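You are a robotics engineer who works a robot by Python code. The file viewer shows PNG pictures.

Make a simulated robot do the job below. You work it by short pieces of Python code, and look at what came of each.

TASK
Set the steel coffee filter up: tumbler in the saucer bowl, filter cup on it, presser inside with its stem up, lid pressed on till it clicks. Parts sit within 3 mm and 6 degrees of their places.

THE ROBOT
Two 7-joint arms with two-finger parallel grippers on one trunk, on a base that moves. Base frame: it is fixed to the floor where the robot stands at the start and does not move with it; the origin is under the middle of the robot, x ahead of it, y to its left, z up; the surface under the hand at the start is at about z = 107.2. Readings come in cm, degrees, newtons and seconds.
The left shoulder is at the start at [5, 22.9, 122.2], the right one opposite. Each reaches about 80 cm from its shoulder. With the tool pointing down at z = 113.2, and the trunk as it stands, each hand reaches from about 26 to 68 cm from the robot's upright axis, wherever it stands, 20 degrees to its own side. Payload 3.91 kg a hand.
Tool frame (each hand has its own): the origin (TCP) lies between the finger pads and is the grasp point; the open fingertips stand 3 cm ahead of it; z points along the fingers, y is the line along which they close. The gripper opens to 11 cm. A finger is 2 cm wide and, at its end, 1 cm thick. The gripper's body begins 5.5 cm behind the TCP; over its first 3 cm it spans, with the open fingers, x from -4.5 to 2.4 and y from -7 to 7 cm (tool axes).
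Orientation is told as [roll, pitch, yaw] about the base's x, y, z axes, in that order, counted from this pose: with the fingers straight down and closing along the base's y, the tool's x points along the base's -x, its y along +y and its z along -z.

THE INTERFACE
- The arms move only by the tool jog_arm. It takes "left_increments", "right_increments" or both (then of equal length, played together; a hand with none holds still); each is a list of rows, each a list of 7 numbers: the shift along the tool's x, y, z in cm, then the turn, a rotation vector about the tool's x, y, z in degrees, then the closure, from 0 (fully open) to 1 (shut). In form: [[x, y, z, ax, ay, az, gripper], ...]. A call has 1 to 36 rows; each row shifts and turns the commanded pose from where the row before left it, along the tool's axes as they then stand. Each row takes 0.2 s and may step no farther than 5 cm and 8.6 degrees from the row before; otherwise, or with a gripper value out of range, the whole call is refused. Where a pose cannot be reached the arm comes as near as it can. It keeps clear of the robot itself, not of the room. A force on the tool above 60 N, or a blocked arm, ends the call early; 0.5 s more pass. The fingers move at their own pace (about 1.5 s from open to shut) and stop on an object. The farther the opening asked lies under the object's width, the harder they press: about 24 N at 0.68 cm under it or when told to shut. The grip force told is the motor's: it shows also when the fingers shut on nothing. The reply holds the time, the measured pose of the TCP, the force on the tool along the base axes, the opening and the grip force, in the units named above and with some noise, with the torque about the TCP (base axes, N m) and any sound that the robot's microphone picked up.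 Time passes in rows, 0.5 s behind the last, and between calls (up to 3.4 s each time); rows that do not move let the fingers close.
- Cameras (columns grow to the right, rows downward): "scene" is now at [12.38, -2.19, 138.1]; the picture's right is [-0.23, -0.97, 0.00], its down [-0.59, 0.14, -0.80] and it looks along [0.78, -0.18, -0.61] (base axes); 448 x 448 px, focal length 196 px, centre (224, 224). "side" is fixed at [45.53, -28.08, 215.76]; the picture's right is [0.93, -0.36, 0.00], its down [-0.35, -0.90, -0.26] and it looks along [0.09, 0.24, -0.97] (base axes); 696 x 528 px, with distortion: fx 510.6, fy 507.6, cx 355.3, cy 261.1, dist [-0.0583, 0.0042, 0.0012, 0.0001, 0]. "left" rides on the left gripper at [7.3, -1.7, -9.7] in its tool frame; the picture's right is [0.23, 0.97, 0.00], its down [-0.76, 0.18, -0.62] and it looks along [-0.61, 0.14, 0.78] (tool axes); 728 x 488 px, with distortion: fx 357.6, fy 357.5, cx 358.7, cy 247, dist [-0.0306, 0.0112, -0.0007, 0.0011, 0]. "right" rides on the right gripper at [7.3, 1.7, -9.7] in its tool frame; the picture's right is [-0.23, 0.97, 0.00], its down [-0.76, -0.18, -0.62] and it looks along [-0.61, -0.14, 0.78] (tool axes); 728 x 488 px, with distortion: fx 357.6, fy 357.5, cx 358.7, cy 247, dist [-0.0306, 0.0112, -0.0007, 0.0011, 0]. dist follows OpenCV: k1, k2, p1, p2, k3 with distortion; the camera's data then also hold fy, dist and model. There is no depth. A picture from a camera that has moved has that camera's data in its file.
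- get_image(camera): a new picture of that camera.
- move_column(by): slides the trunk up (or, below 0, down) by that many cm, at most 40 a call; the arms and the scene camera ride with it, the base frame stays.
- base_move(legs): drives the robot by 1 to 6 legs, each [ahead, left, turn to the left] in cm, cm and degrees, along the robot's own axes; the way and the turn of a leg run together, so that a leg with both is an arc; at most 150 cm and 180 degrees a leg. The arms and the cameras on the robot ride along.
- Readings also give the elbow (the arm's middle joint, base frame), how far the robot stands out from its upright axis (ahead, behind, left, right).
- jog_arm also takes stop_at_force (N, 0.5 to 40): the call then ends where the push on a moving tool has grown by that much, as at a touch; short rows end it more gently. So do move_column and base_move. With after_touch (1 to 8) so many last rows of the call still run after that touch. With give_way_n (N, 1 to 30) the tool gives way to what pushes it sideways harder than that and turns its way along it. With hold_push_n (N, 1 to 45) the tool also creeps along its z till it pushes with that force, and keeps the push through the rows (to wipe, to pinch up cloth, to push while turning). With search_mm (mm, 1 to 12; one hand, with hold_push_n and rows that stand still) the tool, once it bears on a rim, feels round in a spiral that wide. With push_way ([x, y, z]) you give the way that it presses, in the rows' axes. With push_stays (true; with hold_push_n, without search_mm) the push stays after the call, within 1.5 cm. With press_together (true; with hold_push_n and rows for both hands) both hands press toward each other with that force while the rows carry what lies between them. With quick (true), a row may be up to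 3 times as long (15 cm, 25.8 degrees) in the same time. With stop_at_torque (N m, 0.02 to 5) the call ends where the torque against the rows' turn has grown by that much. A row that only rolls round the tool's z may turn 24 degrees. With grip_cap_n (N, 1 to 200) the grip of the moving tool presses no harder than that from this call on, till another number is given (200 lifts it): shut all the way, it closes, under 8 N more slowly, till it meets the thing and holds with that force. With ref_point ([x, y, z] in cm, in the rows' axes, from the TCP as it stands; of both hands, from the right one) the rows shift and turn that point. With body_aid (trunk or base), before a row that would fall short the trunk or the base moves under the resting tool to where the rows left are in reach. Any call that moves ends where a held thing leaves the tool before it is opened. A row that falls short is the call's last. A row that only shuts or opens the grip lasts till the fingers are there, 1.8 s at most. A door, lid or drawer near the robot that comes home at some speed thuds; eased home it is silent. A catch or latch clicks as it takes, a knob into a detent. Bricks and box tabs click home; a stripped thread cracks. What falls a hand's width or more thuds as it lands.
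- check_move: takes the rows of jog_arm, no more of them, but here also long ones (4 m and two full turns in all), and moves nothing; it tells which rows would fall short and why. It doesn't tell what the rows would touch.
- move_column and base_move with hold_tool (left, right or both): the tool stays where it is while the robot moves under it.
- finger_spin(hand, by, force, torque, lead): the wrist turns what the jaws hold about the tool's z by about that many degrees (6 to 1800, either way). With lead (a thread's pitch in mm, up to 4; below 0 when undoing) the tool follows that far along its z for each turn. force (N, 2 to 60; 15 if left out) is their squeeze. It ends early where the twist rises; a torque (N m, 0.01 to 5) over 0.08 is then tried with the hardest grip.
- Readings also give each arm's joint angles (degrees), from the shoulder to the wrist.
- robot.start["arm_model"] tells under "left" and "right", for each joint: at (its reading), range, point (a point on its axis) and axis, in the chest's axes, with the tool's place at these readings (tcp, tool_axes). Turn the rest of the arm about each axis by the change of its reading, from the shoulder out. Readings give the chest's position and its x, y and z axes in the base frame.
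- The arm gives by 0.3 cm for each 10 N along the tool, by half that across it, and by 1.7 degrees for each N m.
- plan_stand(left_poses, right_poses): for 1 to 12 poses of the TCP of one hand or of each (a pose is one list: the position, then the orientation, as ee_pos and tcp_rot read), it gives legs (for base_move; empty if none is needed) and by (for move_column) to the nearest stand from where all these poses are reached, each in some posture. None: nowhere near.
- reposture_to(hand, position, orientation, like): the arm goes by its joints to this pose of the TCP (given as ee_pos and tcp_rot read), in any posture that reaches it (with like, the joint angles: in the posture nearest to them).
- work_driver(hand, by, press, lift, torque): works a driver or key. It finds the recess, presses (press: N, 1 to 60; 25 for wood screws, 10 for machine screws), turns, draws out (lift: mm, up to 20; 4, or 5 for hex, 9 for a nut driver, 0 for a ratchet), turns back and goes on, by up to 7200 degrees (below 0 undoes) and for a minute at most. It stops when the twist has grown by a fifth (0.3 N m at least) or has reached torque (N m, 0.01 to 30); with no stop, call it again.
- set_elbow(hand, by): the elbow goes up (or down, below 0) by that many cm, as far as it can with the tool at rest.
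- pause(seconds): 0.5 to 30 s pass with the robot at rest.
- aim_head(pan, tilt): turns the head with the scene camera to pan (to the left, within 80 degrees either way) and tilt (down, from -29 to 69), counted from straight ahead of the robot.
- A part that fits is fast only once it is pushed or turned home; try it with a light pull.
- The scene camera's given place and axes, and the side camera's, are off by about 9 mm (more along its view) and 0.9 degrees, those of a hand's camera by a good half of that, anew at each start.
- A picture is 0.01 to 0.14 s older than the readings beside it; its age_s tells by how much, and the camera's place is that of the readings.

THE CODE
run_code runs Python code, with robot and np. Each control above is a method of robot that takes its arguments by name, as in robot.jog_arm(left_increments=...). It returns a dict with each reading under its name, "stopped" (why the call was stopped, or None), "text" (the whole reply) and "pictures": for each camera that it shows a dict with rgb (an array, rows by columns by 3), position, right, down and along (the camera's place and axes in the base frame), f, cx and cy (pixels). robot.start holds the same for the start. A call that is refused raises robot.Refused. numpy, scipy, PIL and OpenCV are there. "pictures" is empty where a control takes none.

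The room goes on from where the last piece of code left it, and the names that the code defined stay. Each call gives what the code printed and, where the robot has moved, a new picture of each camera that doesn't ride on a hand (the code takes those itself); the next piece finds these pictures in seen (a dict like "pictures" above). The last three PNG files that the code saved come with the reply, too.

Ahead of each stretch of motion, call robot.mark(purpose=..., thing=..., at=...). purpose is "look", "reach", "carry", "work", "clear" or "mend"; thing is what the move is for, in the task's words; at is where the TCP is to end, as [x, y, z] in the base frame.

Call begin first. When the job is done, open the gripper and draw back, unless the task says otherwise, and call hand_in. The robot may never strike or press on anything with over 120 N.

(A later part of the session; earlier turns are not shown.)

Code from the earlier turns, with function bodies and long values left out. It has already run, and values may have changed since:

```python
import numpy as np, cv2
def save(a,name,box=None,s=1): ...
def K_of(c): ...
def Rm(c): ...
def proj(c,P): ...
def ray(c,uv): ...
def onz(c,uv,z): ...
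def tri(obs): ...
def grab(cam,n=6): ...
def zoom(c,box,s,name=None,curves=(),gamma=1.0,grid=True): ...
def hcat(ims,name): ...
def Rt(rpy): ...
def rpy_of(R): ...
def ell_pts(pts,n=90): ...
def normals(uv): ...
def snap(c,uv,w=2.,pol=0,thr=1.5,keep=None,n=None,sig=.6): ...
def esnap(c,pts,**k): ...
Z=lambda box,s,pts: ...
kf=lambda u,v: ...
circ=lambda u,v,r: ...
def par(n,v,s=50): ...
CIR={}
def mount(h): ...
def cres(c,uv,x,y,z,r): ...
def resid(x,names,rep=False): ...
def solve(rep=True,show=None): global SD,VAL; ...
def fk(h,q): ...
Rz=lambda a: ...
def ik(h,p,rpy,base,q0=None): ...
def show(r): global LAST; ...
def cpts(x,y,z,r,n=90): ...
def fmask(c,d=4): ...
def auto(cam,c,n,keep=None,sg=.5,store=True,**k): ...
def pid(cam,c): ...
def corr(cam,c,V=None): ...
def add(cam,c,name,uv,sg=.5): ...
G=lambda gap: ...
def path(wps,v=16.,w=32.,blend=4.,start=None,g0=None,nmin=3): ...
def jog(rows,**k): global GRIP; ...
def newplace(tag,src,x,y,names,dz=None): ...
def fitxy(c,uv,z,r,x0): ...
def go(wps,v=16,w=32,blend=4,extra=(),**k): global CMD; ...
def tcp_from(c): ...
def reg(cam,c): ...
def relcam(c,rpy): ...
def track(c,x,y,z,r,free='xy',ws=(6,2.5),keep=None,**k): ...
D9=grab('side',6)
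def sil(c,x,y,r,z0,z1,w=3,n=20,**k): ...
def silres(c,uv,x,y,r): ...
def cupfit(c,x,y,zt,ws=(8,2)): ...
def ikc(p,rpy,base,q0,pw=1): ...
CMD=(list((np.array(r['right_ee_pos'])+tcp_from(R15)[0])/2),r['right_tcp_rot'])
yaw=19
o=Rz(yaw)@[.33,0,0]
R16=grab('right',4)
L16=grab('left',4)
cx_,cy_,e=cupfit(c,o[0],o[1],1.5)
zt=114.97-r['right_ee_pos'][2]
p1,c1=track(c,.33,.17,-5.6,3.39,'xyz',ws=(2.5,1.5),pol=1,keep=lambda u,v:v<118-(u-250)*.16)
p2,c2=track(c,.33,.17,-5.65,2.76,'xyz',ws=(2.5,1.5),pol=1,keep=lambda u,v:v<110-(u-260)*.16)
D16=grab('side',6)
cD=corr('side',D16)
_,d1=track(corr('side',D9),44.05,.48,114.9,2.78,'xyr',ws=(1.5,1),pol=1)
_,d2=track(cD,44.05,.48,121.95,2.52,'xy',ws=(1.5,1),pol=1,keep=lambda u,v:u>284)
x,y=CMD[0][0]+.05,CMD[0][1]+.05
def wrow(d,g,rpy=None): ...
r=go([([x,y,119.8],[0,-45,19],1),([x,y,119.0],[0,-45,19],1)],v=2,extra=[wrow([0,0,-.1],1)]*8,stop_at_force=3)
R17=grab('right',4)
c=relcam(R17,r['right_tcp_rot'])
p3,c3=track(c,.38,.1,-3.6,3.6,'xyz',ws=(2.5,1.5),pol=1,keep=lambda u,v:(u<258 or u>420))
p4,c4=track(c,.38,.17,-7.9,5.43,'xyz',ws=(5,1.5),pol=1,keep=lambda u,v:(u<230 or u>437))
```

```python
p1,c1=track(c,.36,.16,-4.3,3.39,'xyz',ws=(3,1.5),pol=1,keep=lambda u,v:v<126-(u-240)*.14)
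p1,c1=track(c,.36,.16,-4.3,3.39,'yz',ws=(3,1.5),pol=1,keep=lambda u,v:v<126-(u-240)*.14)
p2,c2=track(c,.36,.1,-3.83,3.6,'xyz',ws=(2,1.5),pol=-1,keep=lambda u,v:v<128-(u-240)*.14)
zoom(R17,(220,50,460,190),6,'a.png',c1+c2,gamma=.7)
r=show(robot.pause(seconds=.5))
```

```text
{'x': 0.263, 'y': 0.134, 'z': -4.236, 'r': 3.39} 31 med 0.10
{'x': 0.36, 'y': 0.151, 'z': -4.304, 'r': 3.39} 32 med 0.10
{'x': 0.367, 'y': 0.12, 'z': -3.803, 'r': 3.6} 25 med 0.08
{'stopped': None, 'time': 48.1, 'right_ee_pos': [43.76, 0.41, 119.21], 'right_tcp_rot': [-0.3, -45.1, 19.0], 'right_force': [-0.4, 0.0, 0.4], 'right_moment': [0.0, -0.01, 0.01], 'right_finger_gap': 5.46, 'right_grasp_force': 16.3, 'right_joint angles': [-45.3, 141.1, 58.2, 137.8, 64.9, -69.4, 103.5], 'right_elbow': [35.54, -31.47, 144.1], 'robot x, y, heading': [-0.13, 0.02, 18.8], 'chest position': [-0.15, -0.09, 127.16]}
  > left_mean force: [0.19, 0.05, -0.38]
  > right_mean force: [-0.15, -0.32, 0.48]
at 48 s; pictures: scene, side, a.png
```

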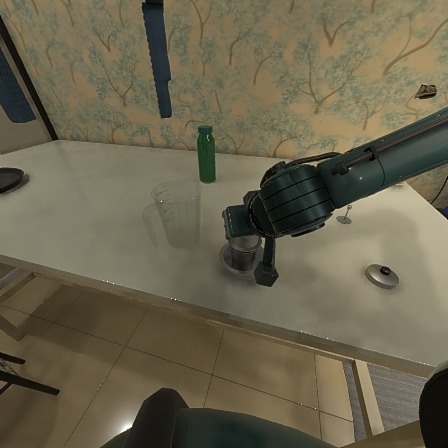

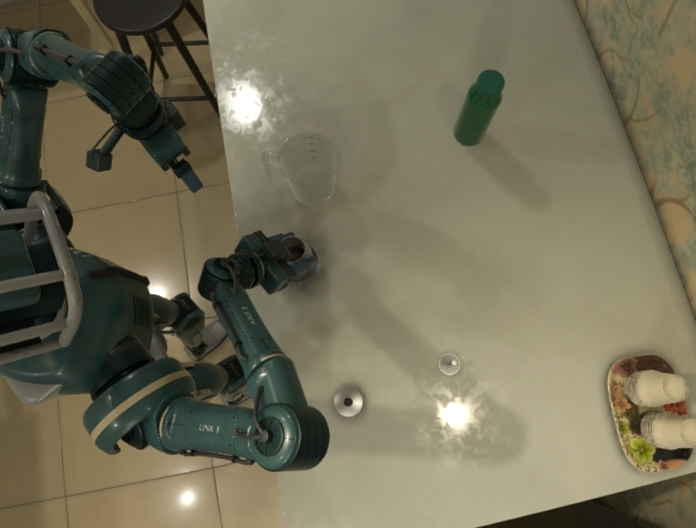

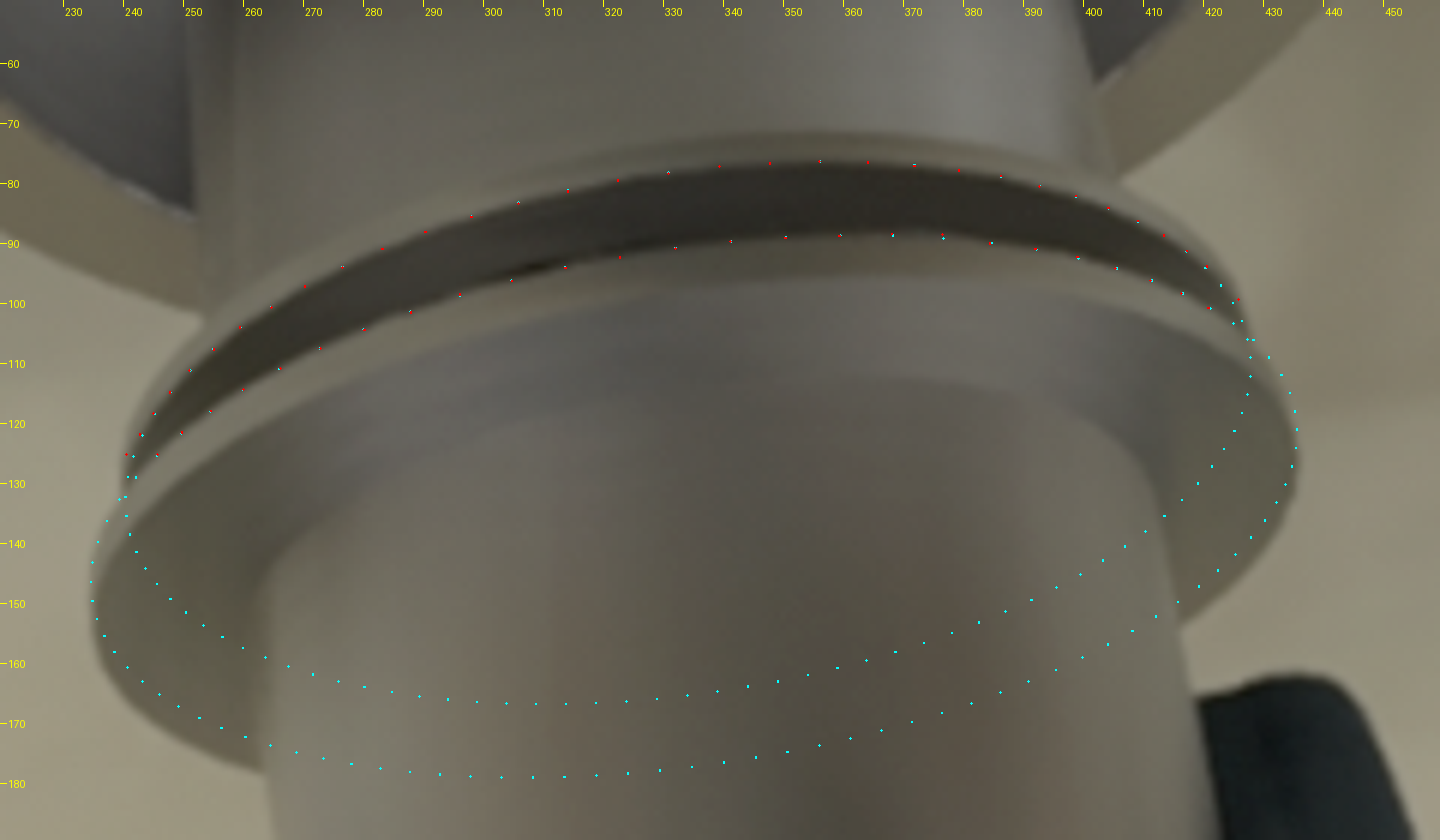

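```python
r=jog([wrow([-.04,.015,-.08],1),wrow([-.03,.015,-.1],1)]+[wrow([0,0,-.1],1)]*7,stop_at_force=5)
R18=grab('right',4);print(tcp_from(R18))
c=relcam(R18,r['right_tcp_rot'])
p3,c3=track(c,.38,.1,-3.6,3.6,'xyz',ws=(2.5,1.5),pol=1,keep=lambda u,v:(u<258 or u>420))
p4,c4=track(c,.38,.17,-7.9,5.43,'xyz',ws=(6,1.5),pol=1,keep=lambda u,v:(u<230 or u>437))
zoom(R18,(140,0,500,310),4,'a.png',c3+c4,gamma=.7)
```

```text
{'stopped': "stopped in row 9 (right hand): the force on the tool changed by as much as was asked; the commanded pose now lies on the row's line, as far along as the tool got", 'time': 50.4, 'right_ee_pos': [43.54, 0.4, 118.87], 'right_tcp_rot': [-0.2, -45.1, 18.8], 'right_force': [-0.4, 0.0, 0.7], 'right_moment': [0.03, -0.01, 0.02], 'right_finger_gap': 5.46, 'right_grasp_force': 15.9, 'right_joint angles': [-45.8, 141.5, 57.8, 138.3, 63.8, -69.4, 104.7], 'right_elbow': [35.69, -31.27, 143.93], 'robot x, y, heading': [-0.13, 0.02, 18.8], 'chest position': [-0.16, -0.1, 127.15]}
  > right joints allow a turn about the tool's z of: [70.0, -280.0]
  > stopped in row 9 (right hand): the force on the tool changed by as much as was asked; the commanded pose now lies on the row's line, as far along as the tool got
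(array([ 43.76,   0.42, 118.85]), array([ -0.19, -45.12,  18.89]))
{'x': 0.383, 'y': 0.102, 'z': -3.598, 'r': 3.6} 34 med 0.22
{'x': 0.459, 'y': 0.156, 'z': -7.807, 'r': 5.43} 27 med 0.11
at 50 s; pictures: scene, side, a.png
```

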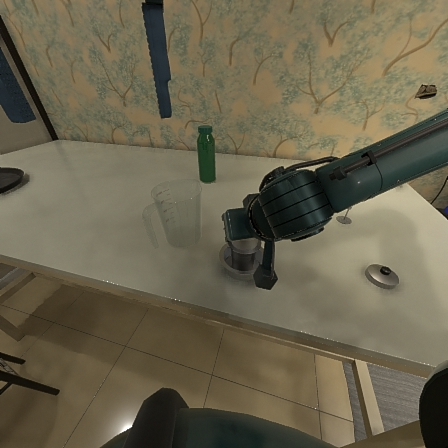

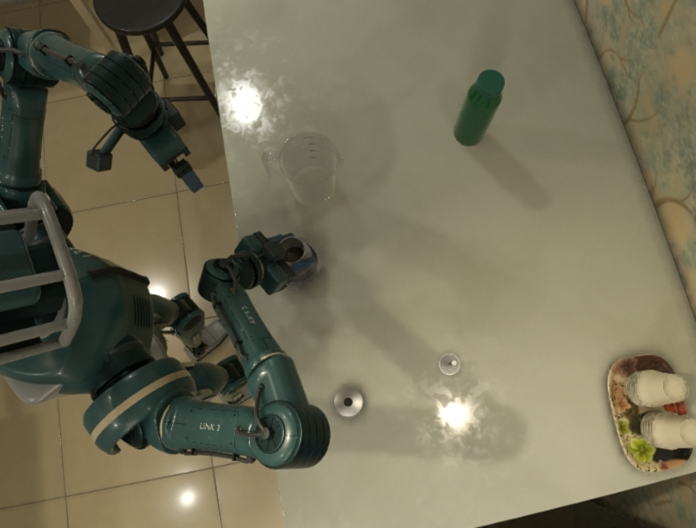

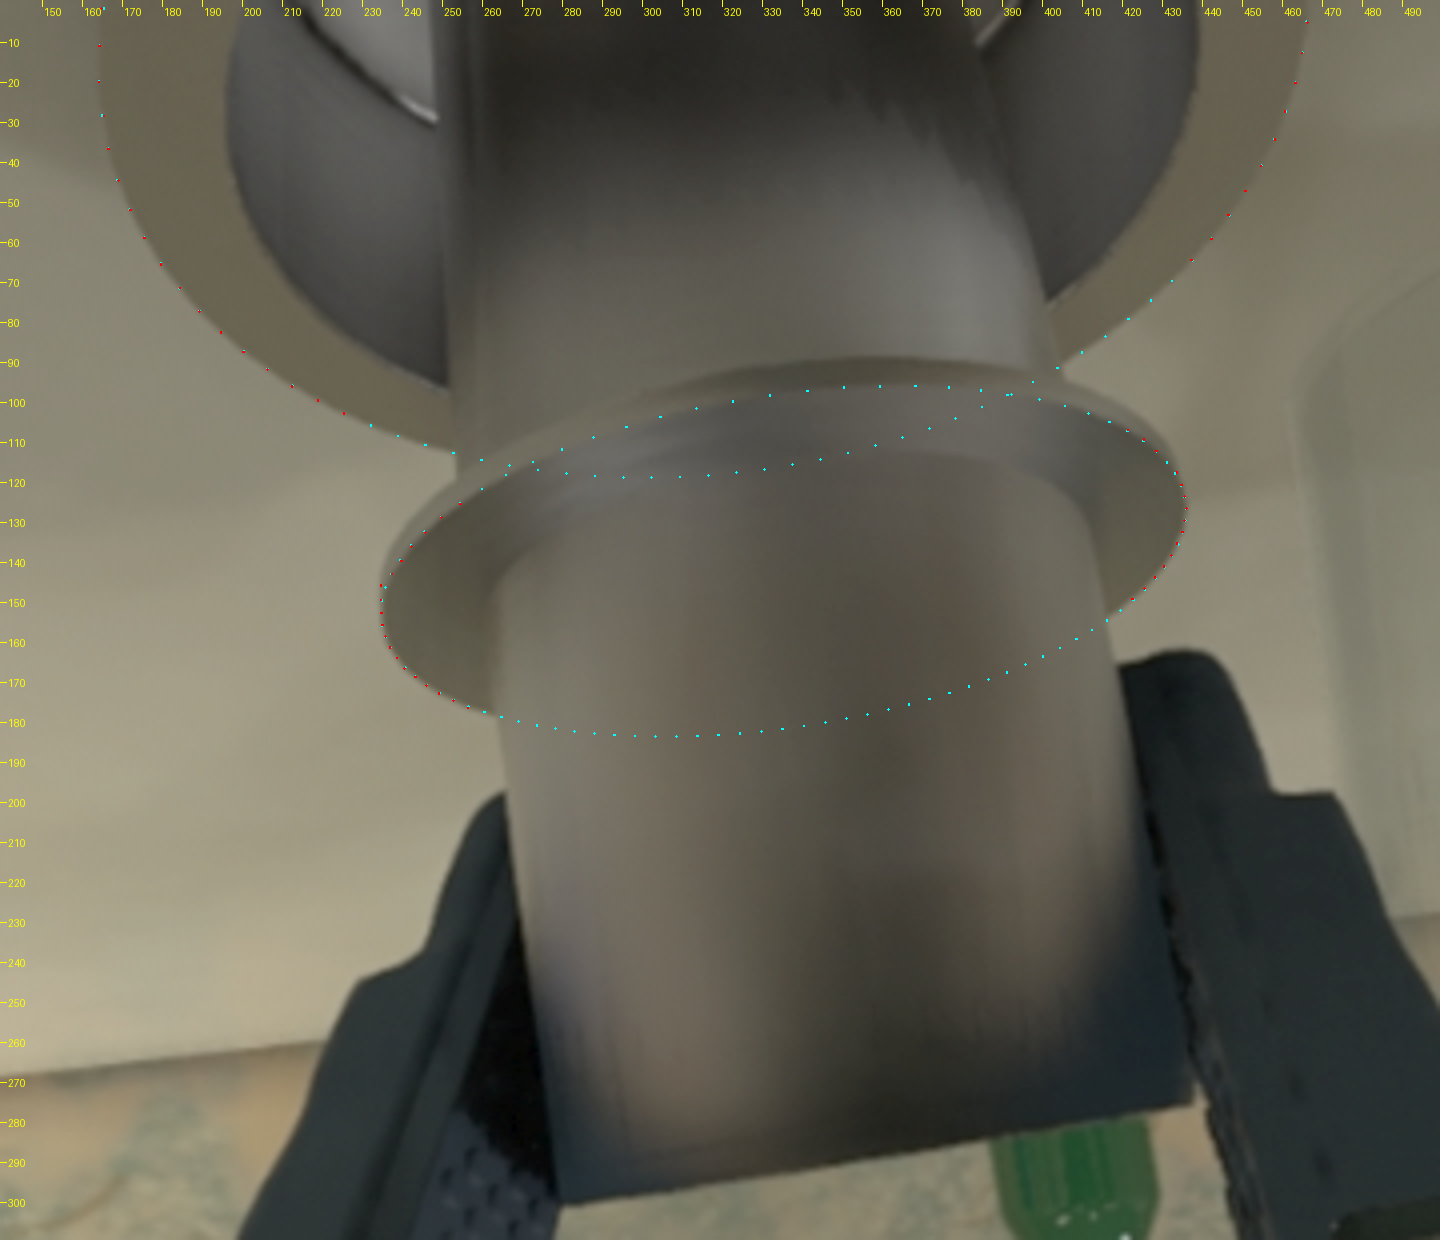

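```python
robot.mark(purpose='clear',thing='filter cup',at=[43.6,.4,126])
r=jog([[0,0,0,0,0,0,G(8.2)]])
CMD=([43.65,.41,118.84],[-.2,-45.1,18.85])
px,py=VAL['px'],VAL['py']
wps=[([43.2,.2,127.5],[0,-43,19],G(8.2)),([53,-13,127],[0,-22,19],G(6.5)),([px,py,122],[0,-3,19],G(4.5)),([px,py,117.3],[0,0,19],G(4.5))]
t=robot.check_move(right_increments=path(wps+[([px,py,114],[0,0,19],G(4.5))],start=CMD))['text'];print(t);assert 'every row' in t
robot.mark(purpose='reach',thing='presser',at=[px,py,114.1])
r=go(wps,v=17,w=36,blend=3)
R19=grab('right',4);L19=grab('left',4);S19=grab('scene',6);D19=grab('side',6);print(tcp_from(R19))
c=corr('right',R19)
zoom(R19,(260,60,460,260),6,'a.png',[(proj(c,cpts(*CIR[n](VAL,R19))),'red') for n in('p_disc','p_knob')],gamma=.8)
hcat([zoom(L19,(100,20,250,160),6,None,gamma=.6),zoom(S19,(205,195,285,290),9,None,gamma=.7)],'b.png')
```

```text
{'stopped': None, 'time': 51.1, 'right_ee_pos': [43.65, 0.33, 118.78], 'right_tcp_rot': [-0.2, -45.1, 18.8], 'right_force': [-0.4, -0.2, 0.3], 'right_moment': [0.03, 0.0, 0.0], 'right_finger_gap': 8.16, 'right_grasp_force': 0.1, 'right_joint angles': [-45.8, 141.2, 57.7, 138.4, 63.8, -69.4, 104.6], 'right_elbow': [35.71, -31.26, 144.14], 'robot x, y, heading': [-0.13, 0.02, 18.8], 'chest position': [-0.15, -0.09, 127.16]}
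  > left_mean force: [-0.23, -0.12, 0.18]
  > right_mean force: [0.24, -0.27, 0.26]
  > right joints allow a turn about the tool's z of: [70.0, -280.0]
every row is in reach
{'stopped': None, 'time': 55.2, 'right_ee_pos': [66.72, -30.79, 117.1], 'right_tcp_rot': [0.2, 0.2, 19.4], 'right_force': [-0.3, 0.1, 0.4], 'right_moment': [-0.01, -0.01, 0.01], 'right_finger_gap': 4.52, 'right_grasp_force': 0.0, 'right_joint angles': [-60.8, 129.4, 49.3, 52.0, 115.0, -88.3, -6.3], 'right_elbow': [37.12, -35.55, 136.19], 'robot x, y, heading': [-0.13, 0.02, 18.8], 'chest position': [-0.14, -0.08, 127.19]}
  > right joints allow a turn about the tool's z of: [180.0, -160.0]
(array([ 66.76, -30.97, 117.08]), array([ 0.22,  0.23, 19.32]))
at 55 s; pictures: scene, side, a.png, b.png
```

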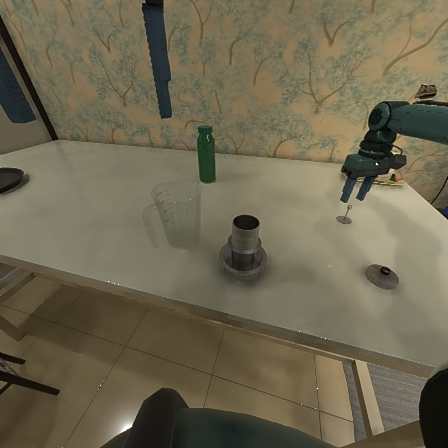

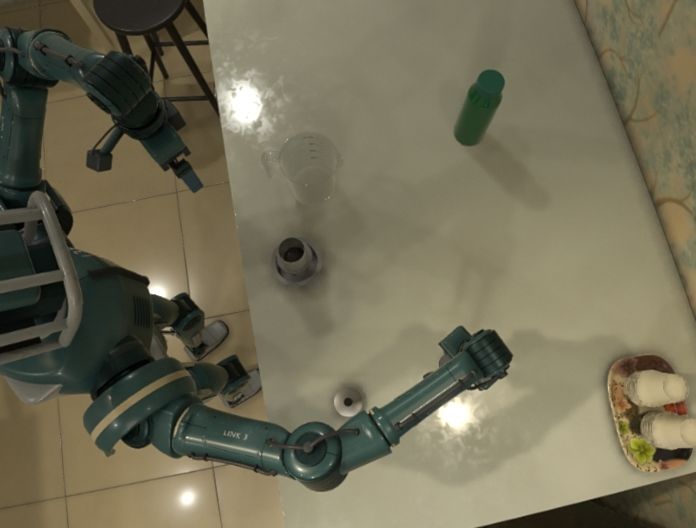

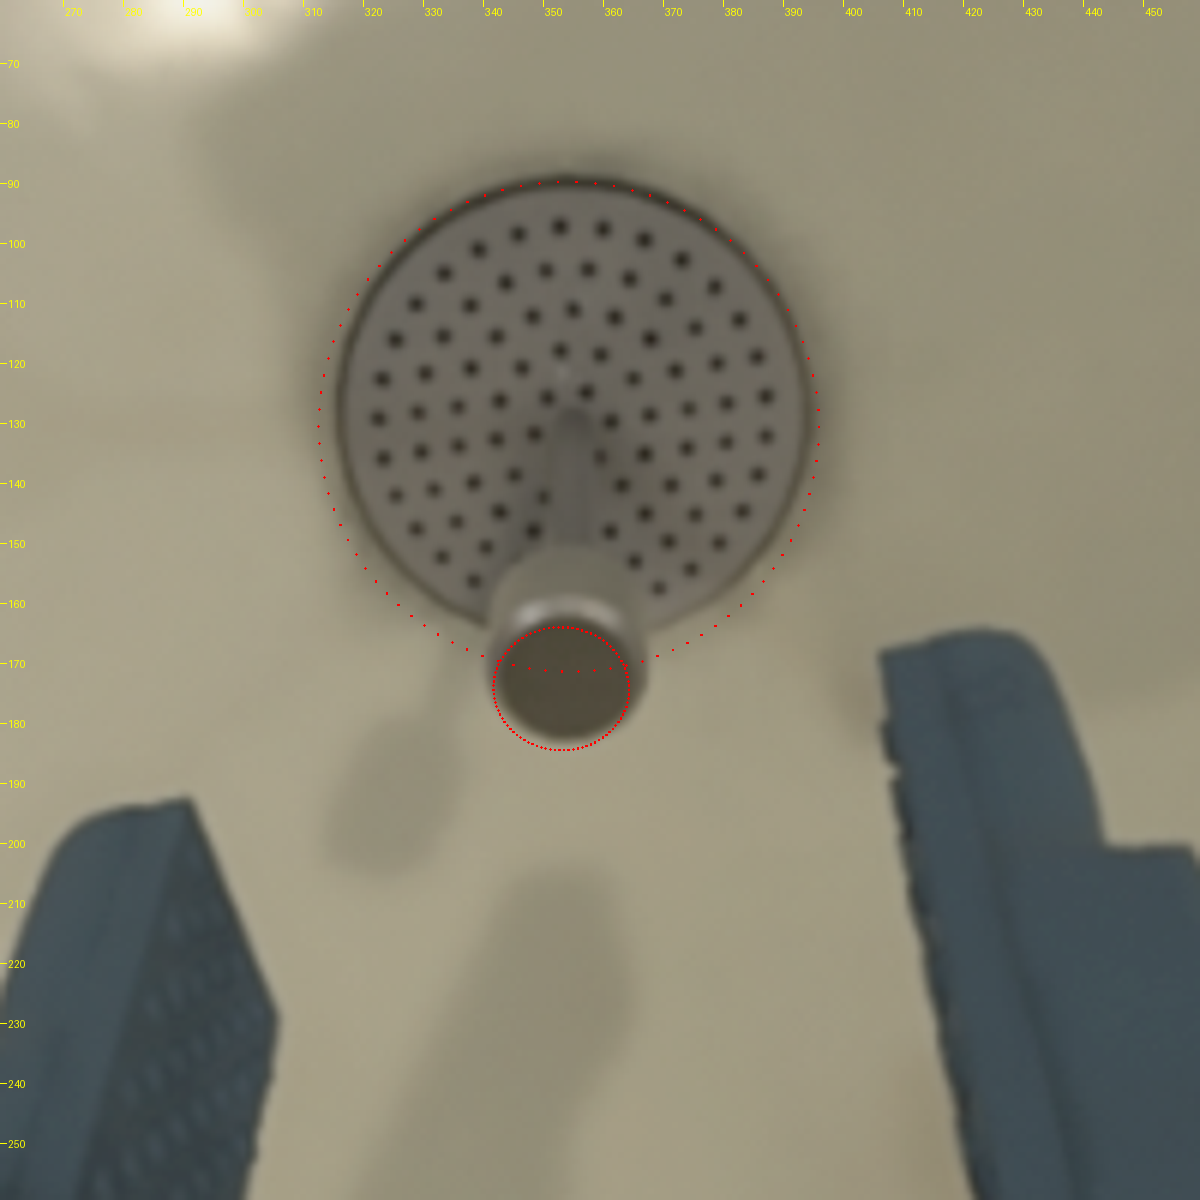

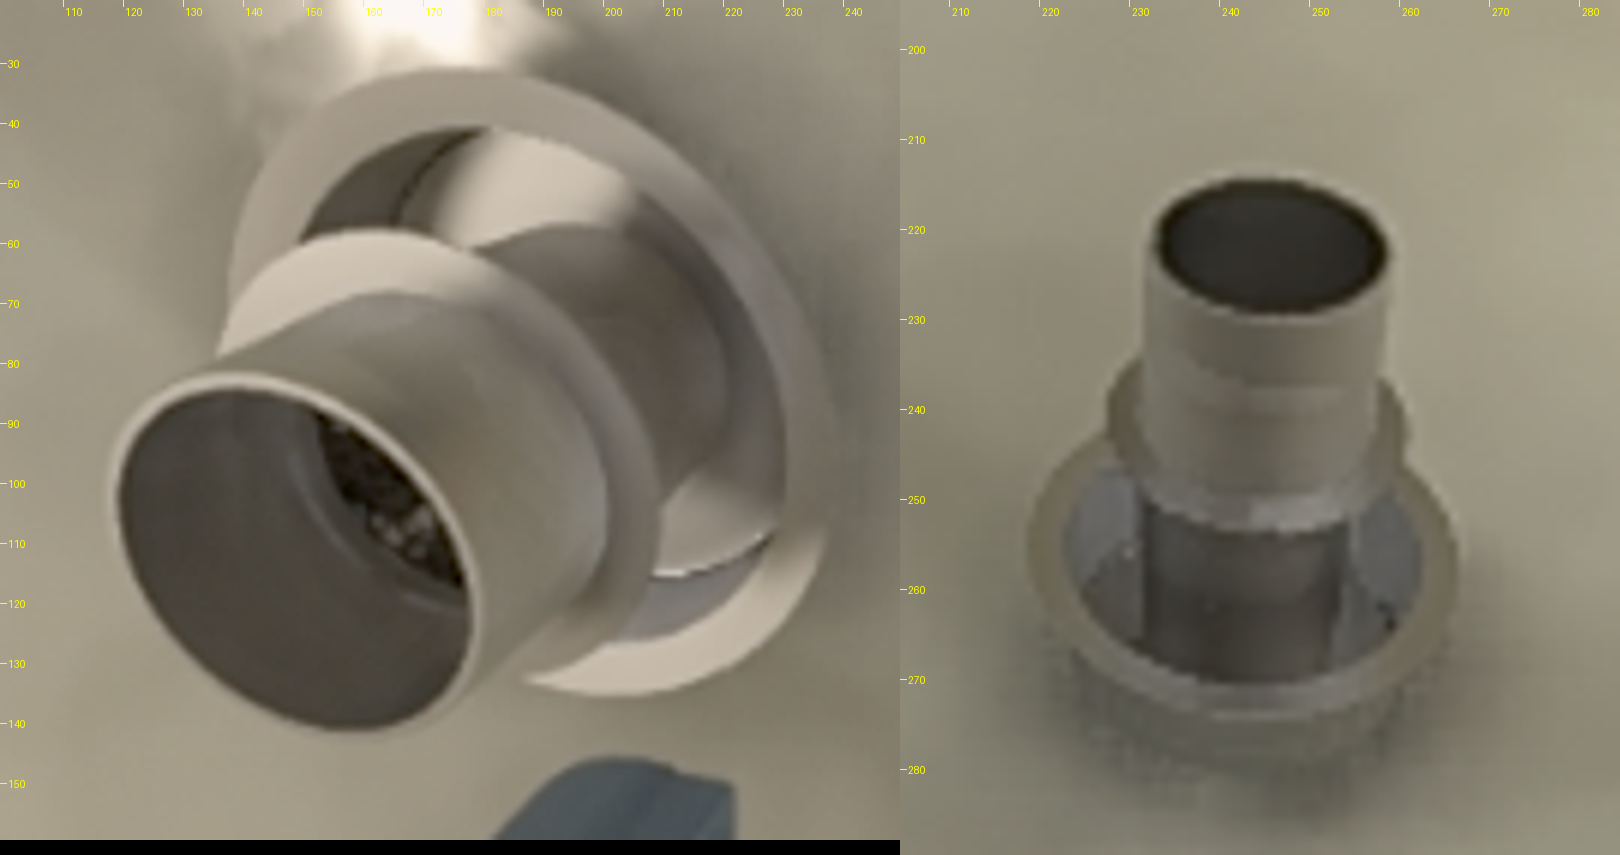

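```python
c=relcam(R19,[.21,.22,19.35])
p1,c1=track(c,-.3,-.05,107.42-117.15,2.17,'xyr',ws=(3,1.5),pol=1)
p1b,c1b=track(c,-.3,-.05,107.42-117.15,2.1,'xyr',ws=(1.5,1.5),pol=-1,keep=lambda u,v:v<150)
p2,c2=track(c,p1b['x'],p1b['y'],112.35-117.15,.47,'yzr',ws=(2,1.5),pol=1)
cL=corr('left',L19)
q0,l0=track(cL,44.05,.5,110.87,5.43,'xy',ws=(2,1.5),keep=lambda u,v:v<60 or u>205)
q1,l1=track(cL,44.05,.5,120.3,2.52,'xyz',ws=(2,1.5),pol=1)
q2,l2=track(cL,44.05,.5,115.2,3.6,'xy',ws=(2,1.5),pol=-1,keep=lambda u,v:v<75 or u>200)
cD=corr('side',D19)
q3,d1=track(cD,44.05,.5,120.3,2.52,'xyr',ws=(1.5,1),pol=1)
X,Y=q1['x'],q1['y']
ex=lambda c,X,Y:[(proj(c,cpts(X,Y,115.2,2.52)),'yellow'),(proj(c,cpts(X,Y,115.2,2.25)),'lime'),(proj(c,cpts(X,Y,114.7,2.25)),'magenta')]
hcat([zoom(R19,(300,80,410,195),7,None,c1+c1b+c2,gamma=.8),zoom(L19,(110,50,220,150),8,None,l0+l1+l2+ex(cL,X,Y),gamma=.5)],'a.png')
hcat([zoom(D19,(265,228,325,290),13,None,gamma=.6),zoom(D19,(265,228,325,290),13,None,d1+ex(cD,q3['x'],q3['y']),gamma=.6)],'b.png')
```

```text
{'x': -0.412, 'y': 0.0, 'z': -9.73, 'r': 2.203} 80 med 0.09
{'x': -0.417, 'y': -0.002, 'z': -9.73, 'r': 2.08} 62 med 0.04
{'x': -0.417, 'y': 0.004, 'z': -4.622, 'r': 0.505} 72 med 0.11
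{'x': 43.982, 'y': 0.69, 'z': 110.87, 'r': 5.43} 54 med 0.17
{'x': 43.889, 'y': 0.665, 'z': 120.264, 'r': 2.52} 90 med 0.06
{'x': 43.854, 'y': 0.703, 'z': 115.2, 'r': 3.6} 36 med 0.08
{'x': 44.072, 'y': 0.455, 'z': 120.3, 'r': 2.49} 90 med 0.10
at 55 s; pictures: a.png, b.png
```

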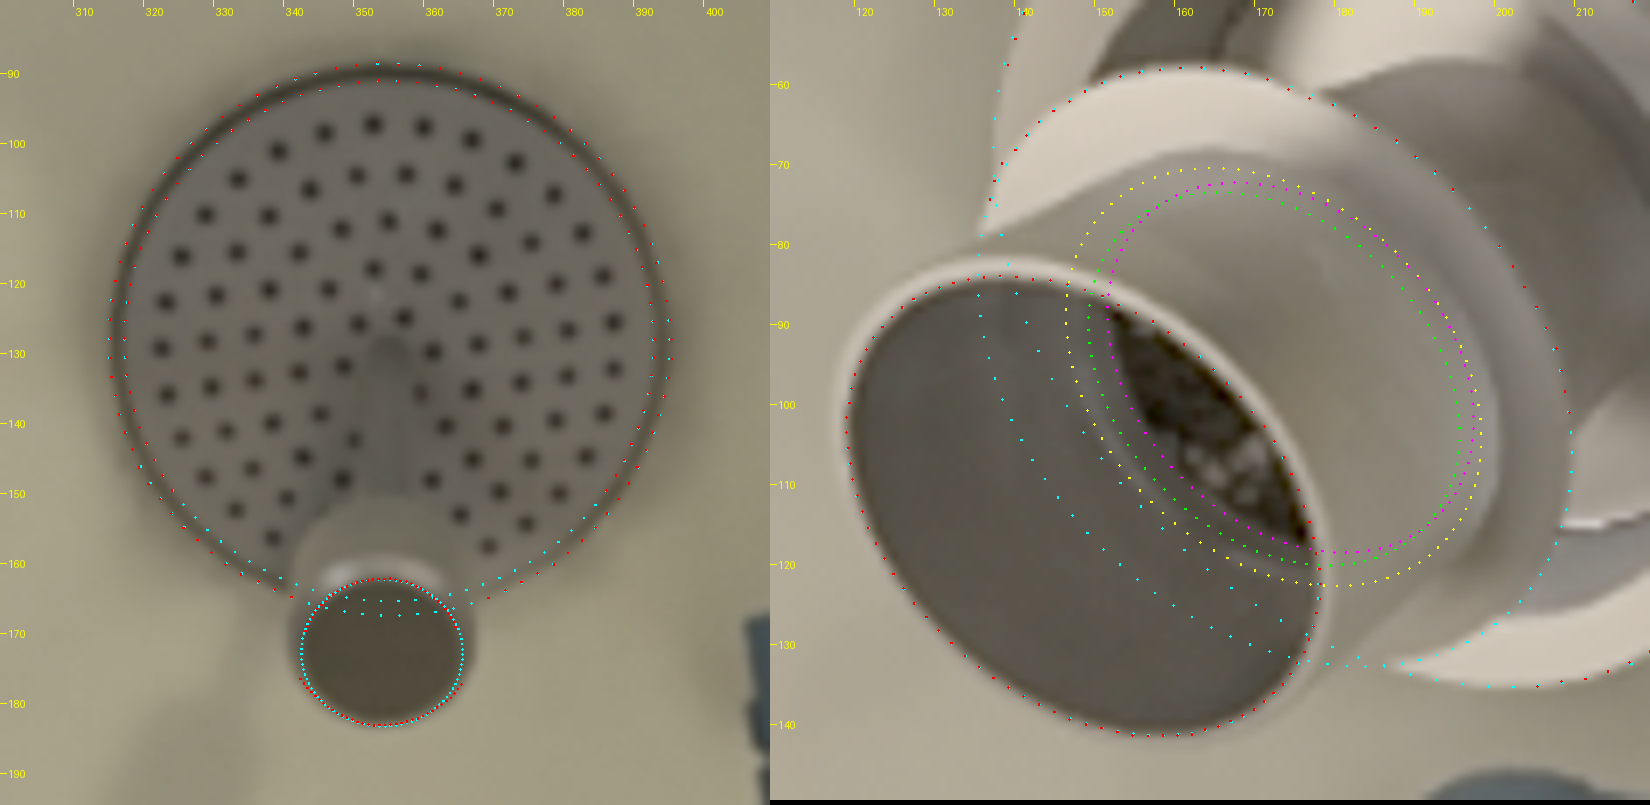

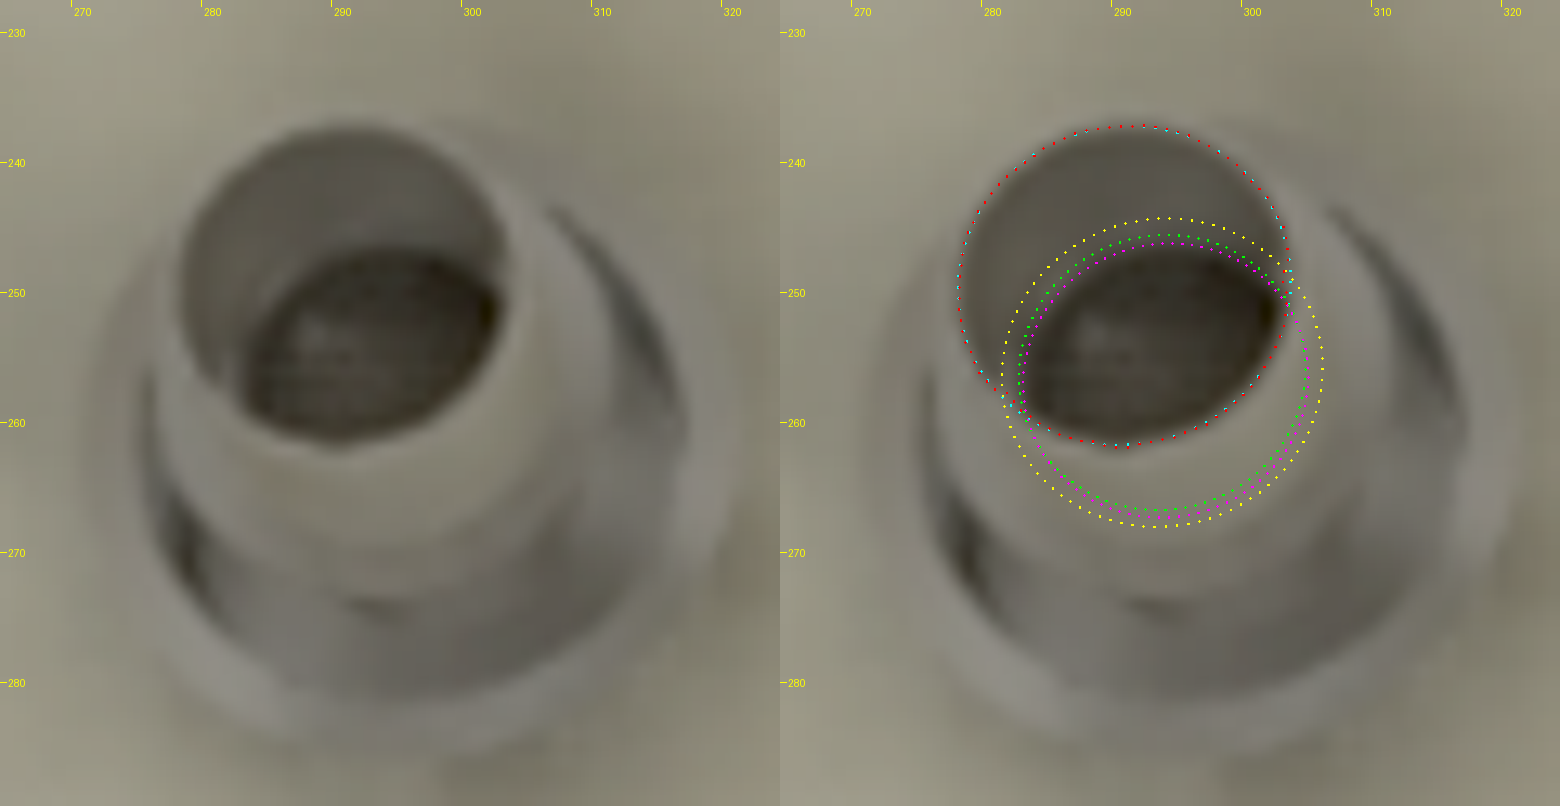

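```python
CMD=([66.74,-30.9,117.12],[.21,.22,19.35])
tg=[66.37,-30.89,114.0]
robot.mark(purpose='reach',thing='presser',at=tg)
r=go([([tg[0],tg[1],115.8],[0,0,19],G(3.8)),(tg,[0,0,19],G(3.4))],v=4,blend=1,stop_at_force=5)
R20=grab('right',4);print(tcp_from(R20))
c=relcam(R20,r['right_tcp_rot'])
p1b,c1b=track(c,0,0,107.42-114,2.08,'xyz',ws=(3,1.5),pol=-1,keep=lambda u,v:v<170)
p2,c2=track(c,p1b['x'],p1b['y'],112.45-114,.5,'yzr',ws=(3,1.5),pol=1)
zoom(R20,(260,80,460,280),6,'a.png',c1b+c2,gamma=.8)
```

```text
{'stopped': None, 'time': 57.1, 'right_ee_pos': [66.29, -30.88, 114.03], 'right_tcp_rot': [0.1, 0.1, 18.8], 'right_force': [0.1, 0.9, -0.5], 'right_moment': [0.0, -0.03, -0.01], 'right_finger_gap': 3.39, 'right_grasp_force': 0.0, 'right_joint angles': [-60.0, 128.9, 42.2, 55.8, 118.7, -82.2, -5.3], 'right_elbow': [36.97, -36.27, 136.06], 'robot x, y, heading': [-0.13, 0.02, 18.8], 'chest position': [-0.15, -0.1, 127.19]}
  > right joints allow a turn about the tool's z of: [190.0, -170.0]
(array([ 66.34, -30.9 , 114.04]), array([ 0.16,  0.09, 18.92]))
{'x': 0.017, 'y': 0.034, 'z': -6.595, 'r': 2.08} 49 med 0.01
{'x': 0.017, 'y': 0.055, 'z': -1.508, 'r': 0.496} 66 med 0.07
at 57 s; pictures: scene, side, a.png
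```

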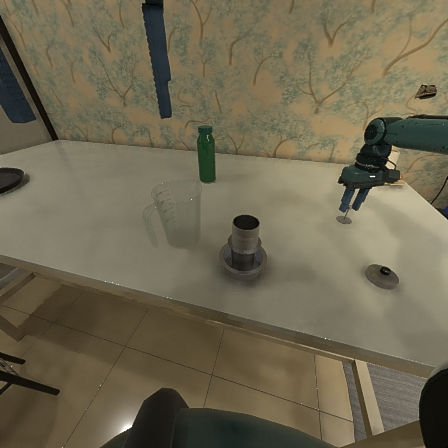

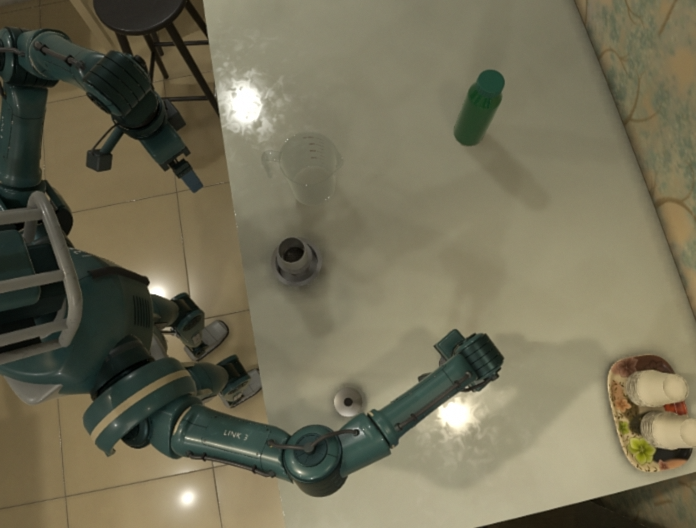

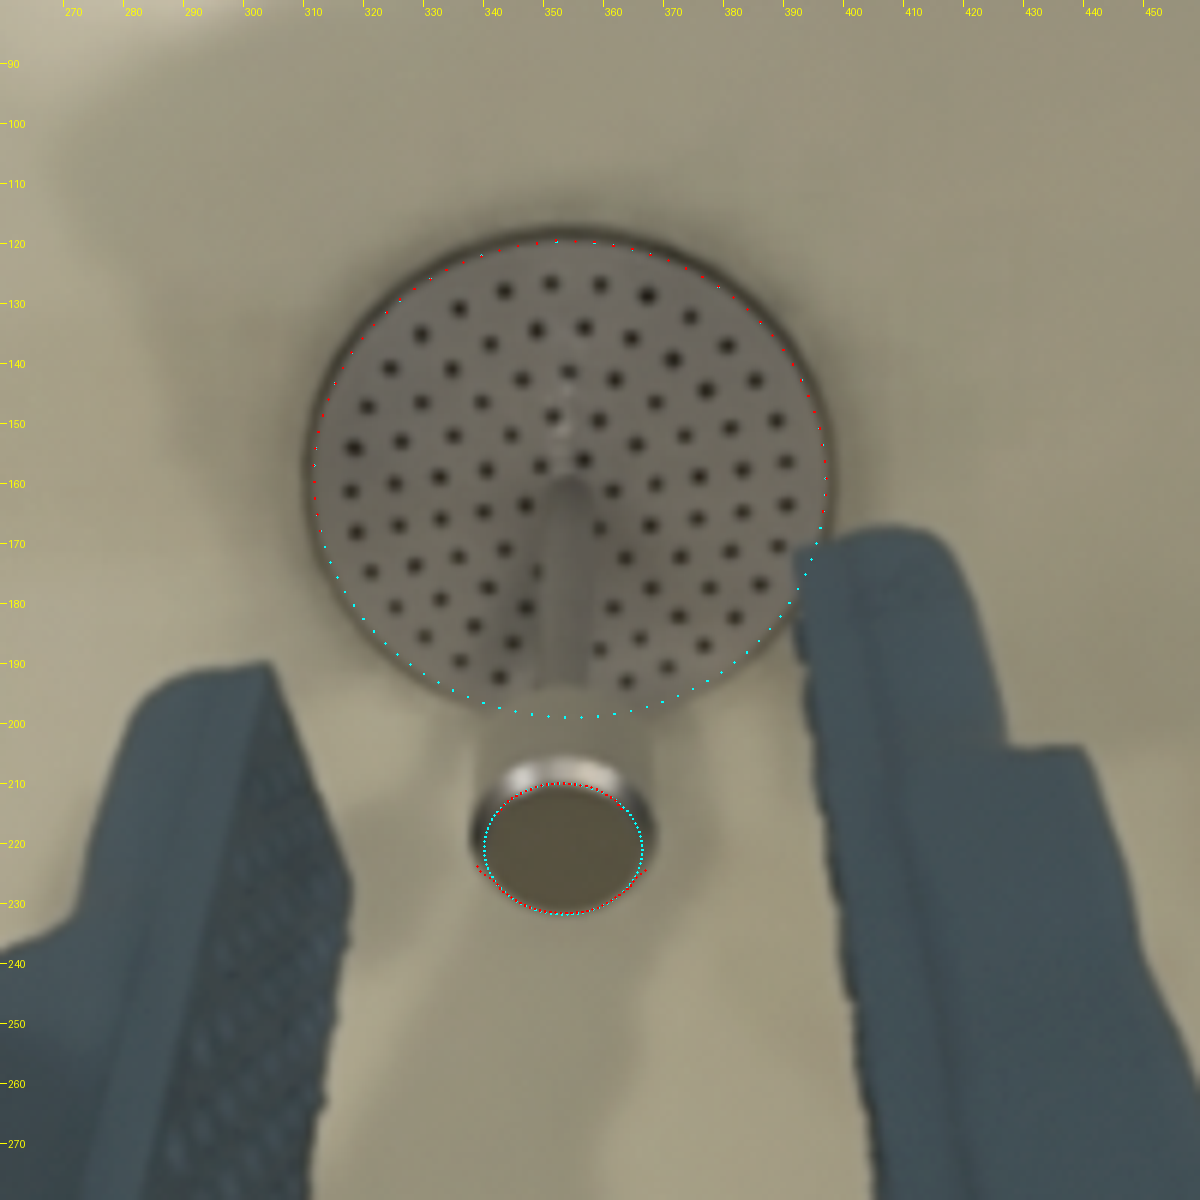

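```python
x,y=44.03,.47
CMD=([66.33,-30.89,114.02],[.1,.1,18.9])
wps=[([66.0,-30.4,121],[0,0,19],1),([52,-10.7,130.3],[0,0,19],1),([x,y,130.3],[0,0,19],1),([x,y,127.9],[0,0,19],1)]
t=robot.check_move(right_increments=path(wps+[([x,y,121],[0,0,19],1)],start=CMD))['text'];print(t);assert 'every row' in t
r=jog([[0,0,0,0,0,0,1.0]],grip_cap_n=14)
assert .8<r['right_finger_gap']<1.5
R21=grab('right',3)
track(relcam(R21,r['right_tcp_rot']),0,0,-6.6,2.08,'xyz',ws=(3,1.5),pol=-1,keep=lambda u,v:v<170)
robot.mark(purpose='carry',thing='presser',at=[x,y,121.3])
r=go(wps,v=16,blend=4)
R22=grab('right',4);L22=grab('left',4);print(tcp_from(R22))
c=relcam(R22,r['right_tcp_rot'])
p1,c1=track(c,0,0,-6.6,2.08,'xyz',ws=(3,1.5),pol=-1,keep=lambda u,v:v<170)
p2,c2=track(c,0,0,-7.6,2.52,'xyz',ws=(3,1.5),pol=1,keep=lambda u,v:v<170)
zoom(R22,(250,50,460,250),6,'a.png',c1+c2,gamma=.8)
zoom(L22,(70,20,250,180),6,'b.png',gamma=.7)
```

```text
every row is in reach
{'stopped': None, 'time': 58.8, 'right_ee_pos': [66.29, -30.88, 114.03], 'right_tcp_rot': [0.1, 0.1, 18.8], 'right_force': [0.0, 0.1, -0.5], 'right_moment': [0.02, 0.04, 0.0], 'right_finger_gap': 1.11, 'right_grasp_force': 11.6, 'right_joint angles': [-60.0, 128.9, 42.2, 55.8, 118.7, -82.2, -5.3], 'right_elbow': [36.97, -36.27, 136.06], 'robot x, y, heading': [-0.13, 0.02, 18.8], 'chest position': [-0.15, -0.09, 127.19]}
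  > left_mean force: [-0.09, -0.34, 0.04]
  > right_mean force: [0.12, 0.11, -0.1]
  > right joints allow a turn about the tool's z of: [190.0, -170.0]
{'x': 0.038, 'y': 0.017, 'z': -6.597, 'r': 2.08} 50 med 0.02
{'stopped': None, 'time': 62.9, 'right_ee_pos': [43.87, 0.47, 127.72], 'right_tcp_rot': [0.0, -0.2, 18.8], 'right_force': [-0.3, -0.6, 0.0], 'right_moment': [0.01, 0.0, 0.03], 'right_finger_gap': 1.1, 'right_grasp_force': 14.7, 'right_joint angles': [-47.5, 146.2, 70.7, 98.8, 124.8, -91.3, 59.3], 'right_elbow': [36.24, -28.52, 144.9], 'robot x, y, heading': [-0.13, 0.02, 18.8], 'chest position': [-0.15, -0.09, 127.22]}
  > right joints allow a turn about the tool's z of: [110.0, -230.0]
(array([ 44.09,   0.54, 127.75]), array([-0.04, -0.09, 18.79]))
{'x': -0.339, 'y': -0.011, 'z': -5.778, 'r': 2.08} 50 med 0.16
{'x': -0.002, 'y': 0.047, 'z': -7.406, 'r': 2.52} 55 med 0.10
at 63 s; pictures: scene, side, a.png, b.png
```

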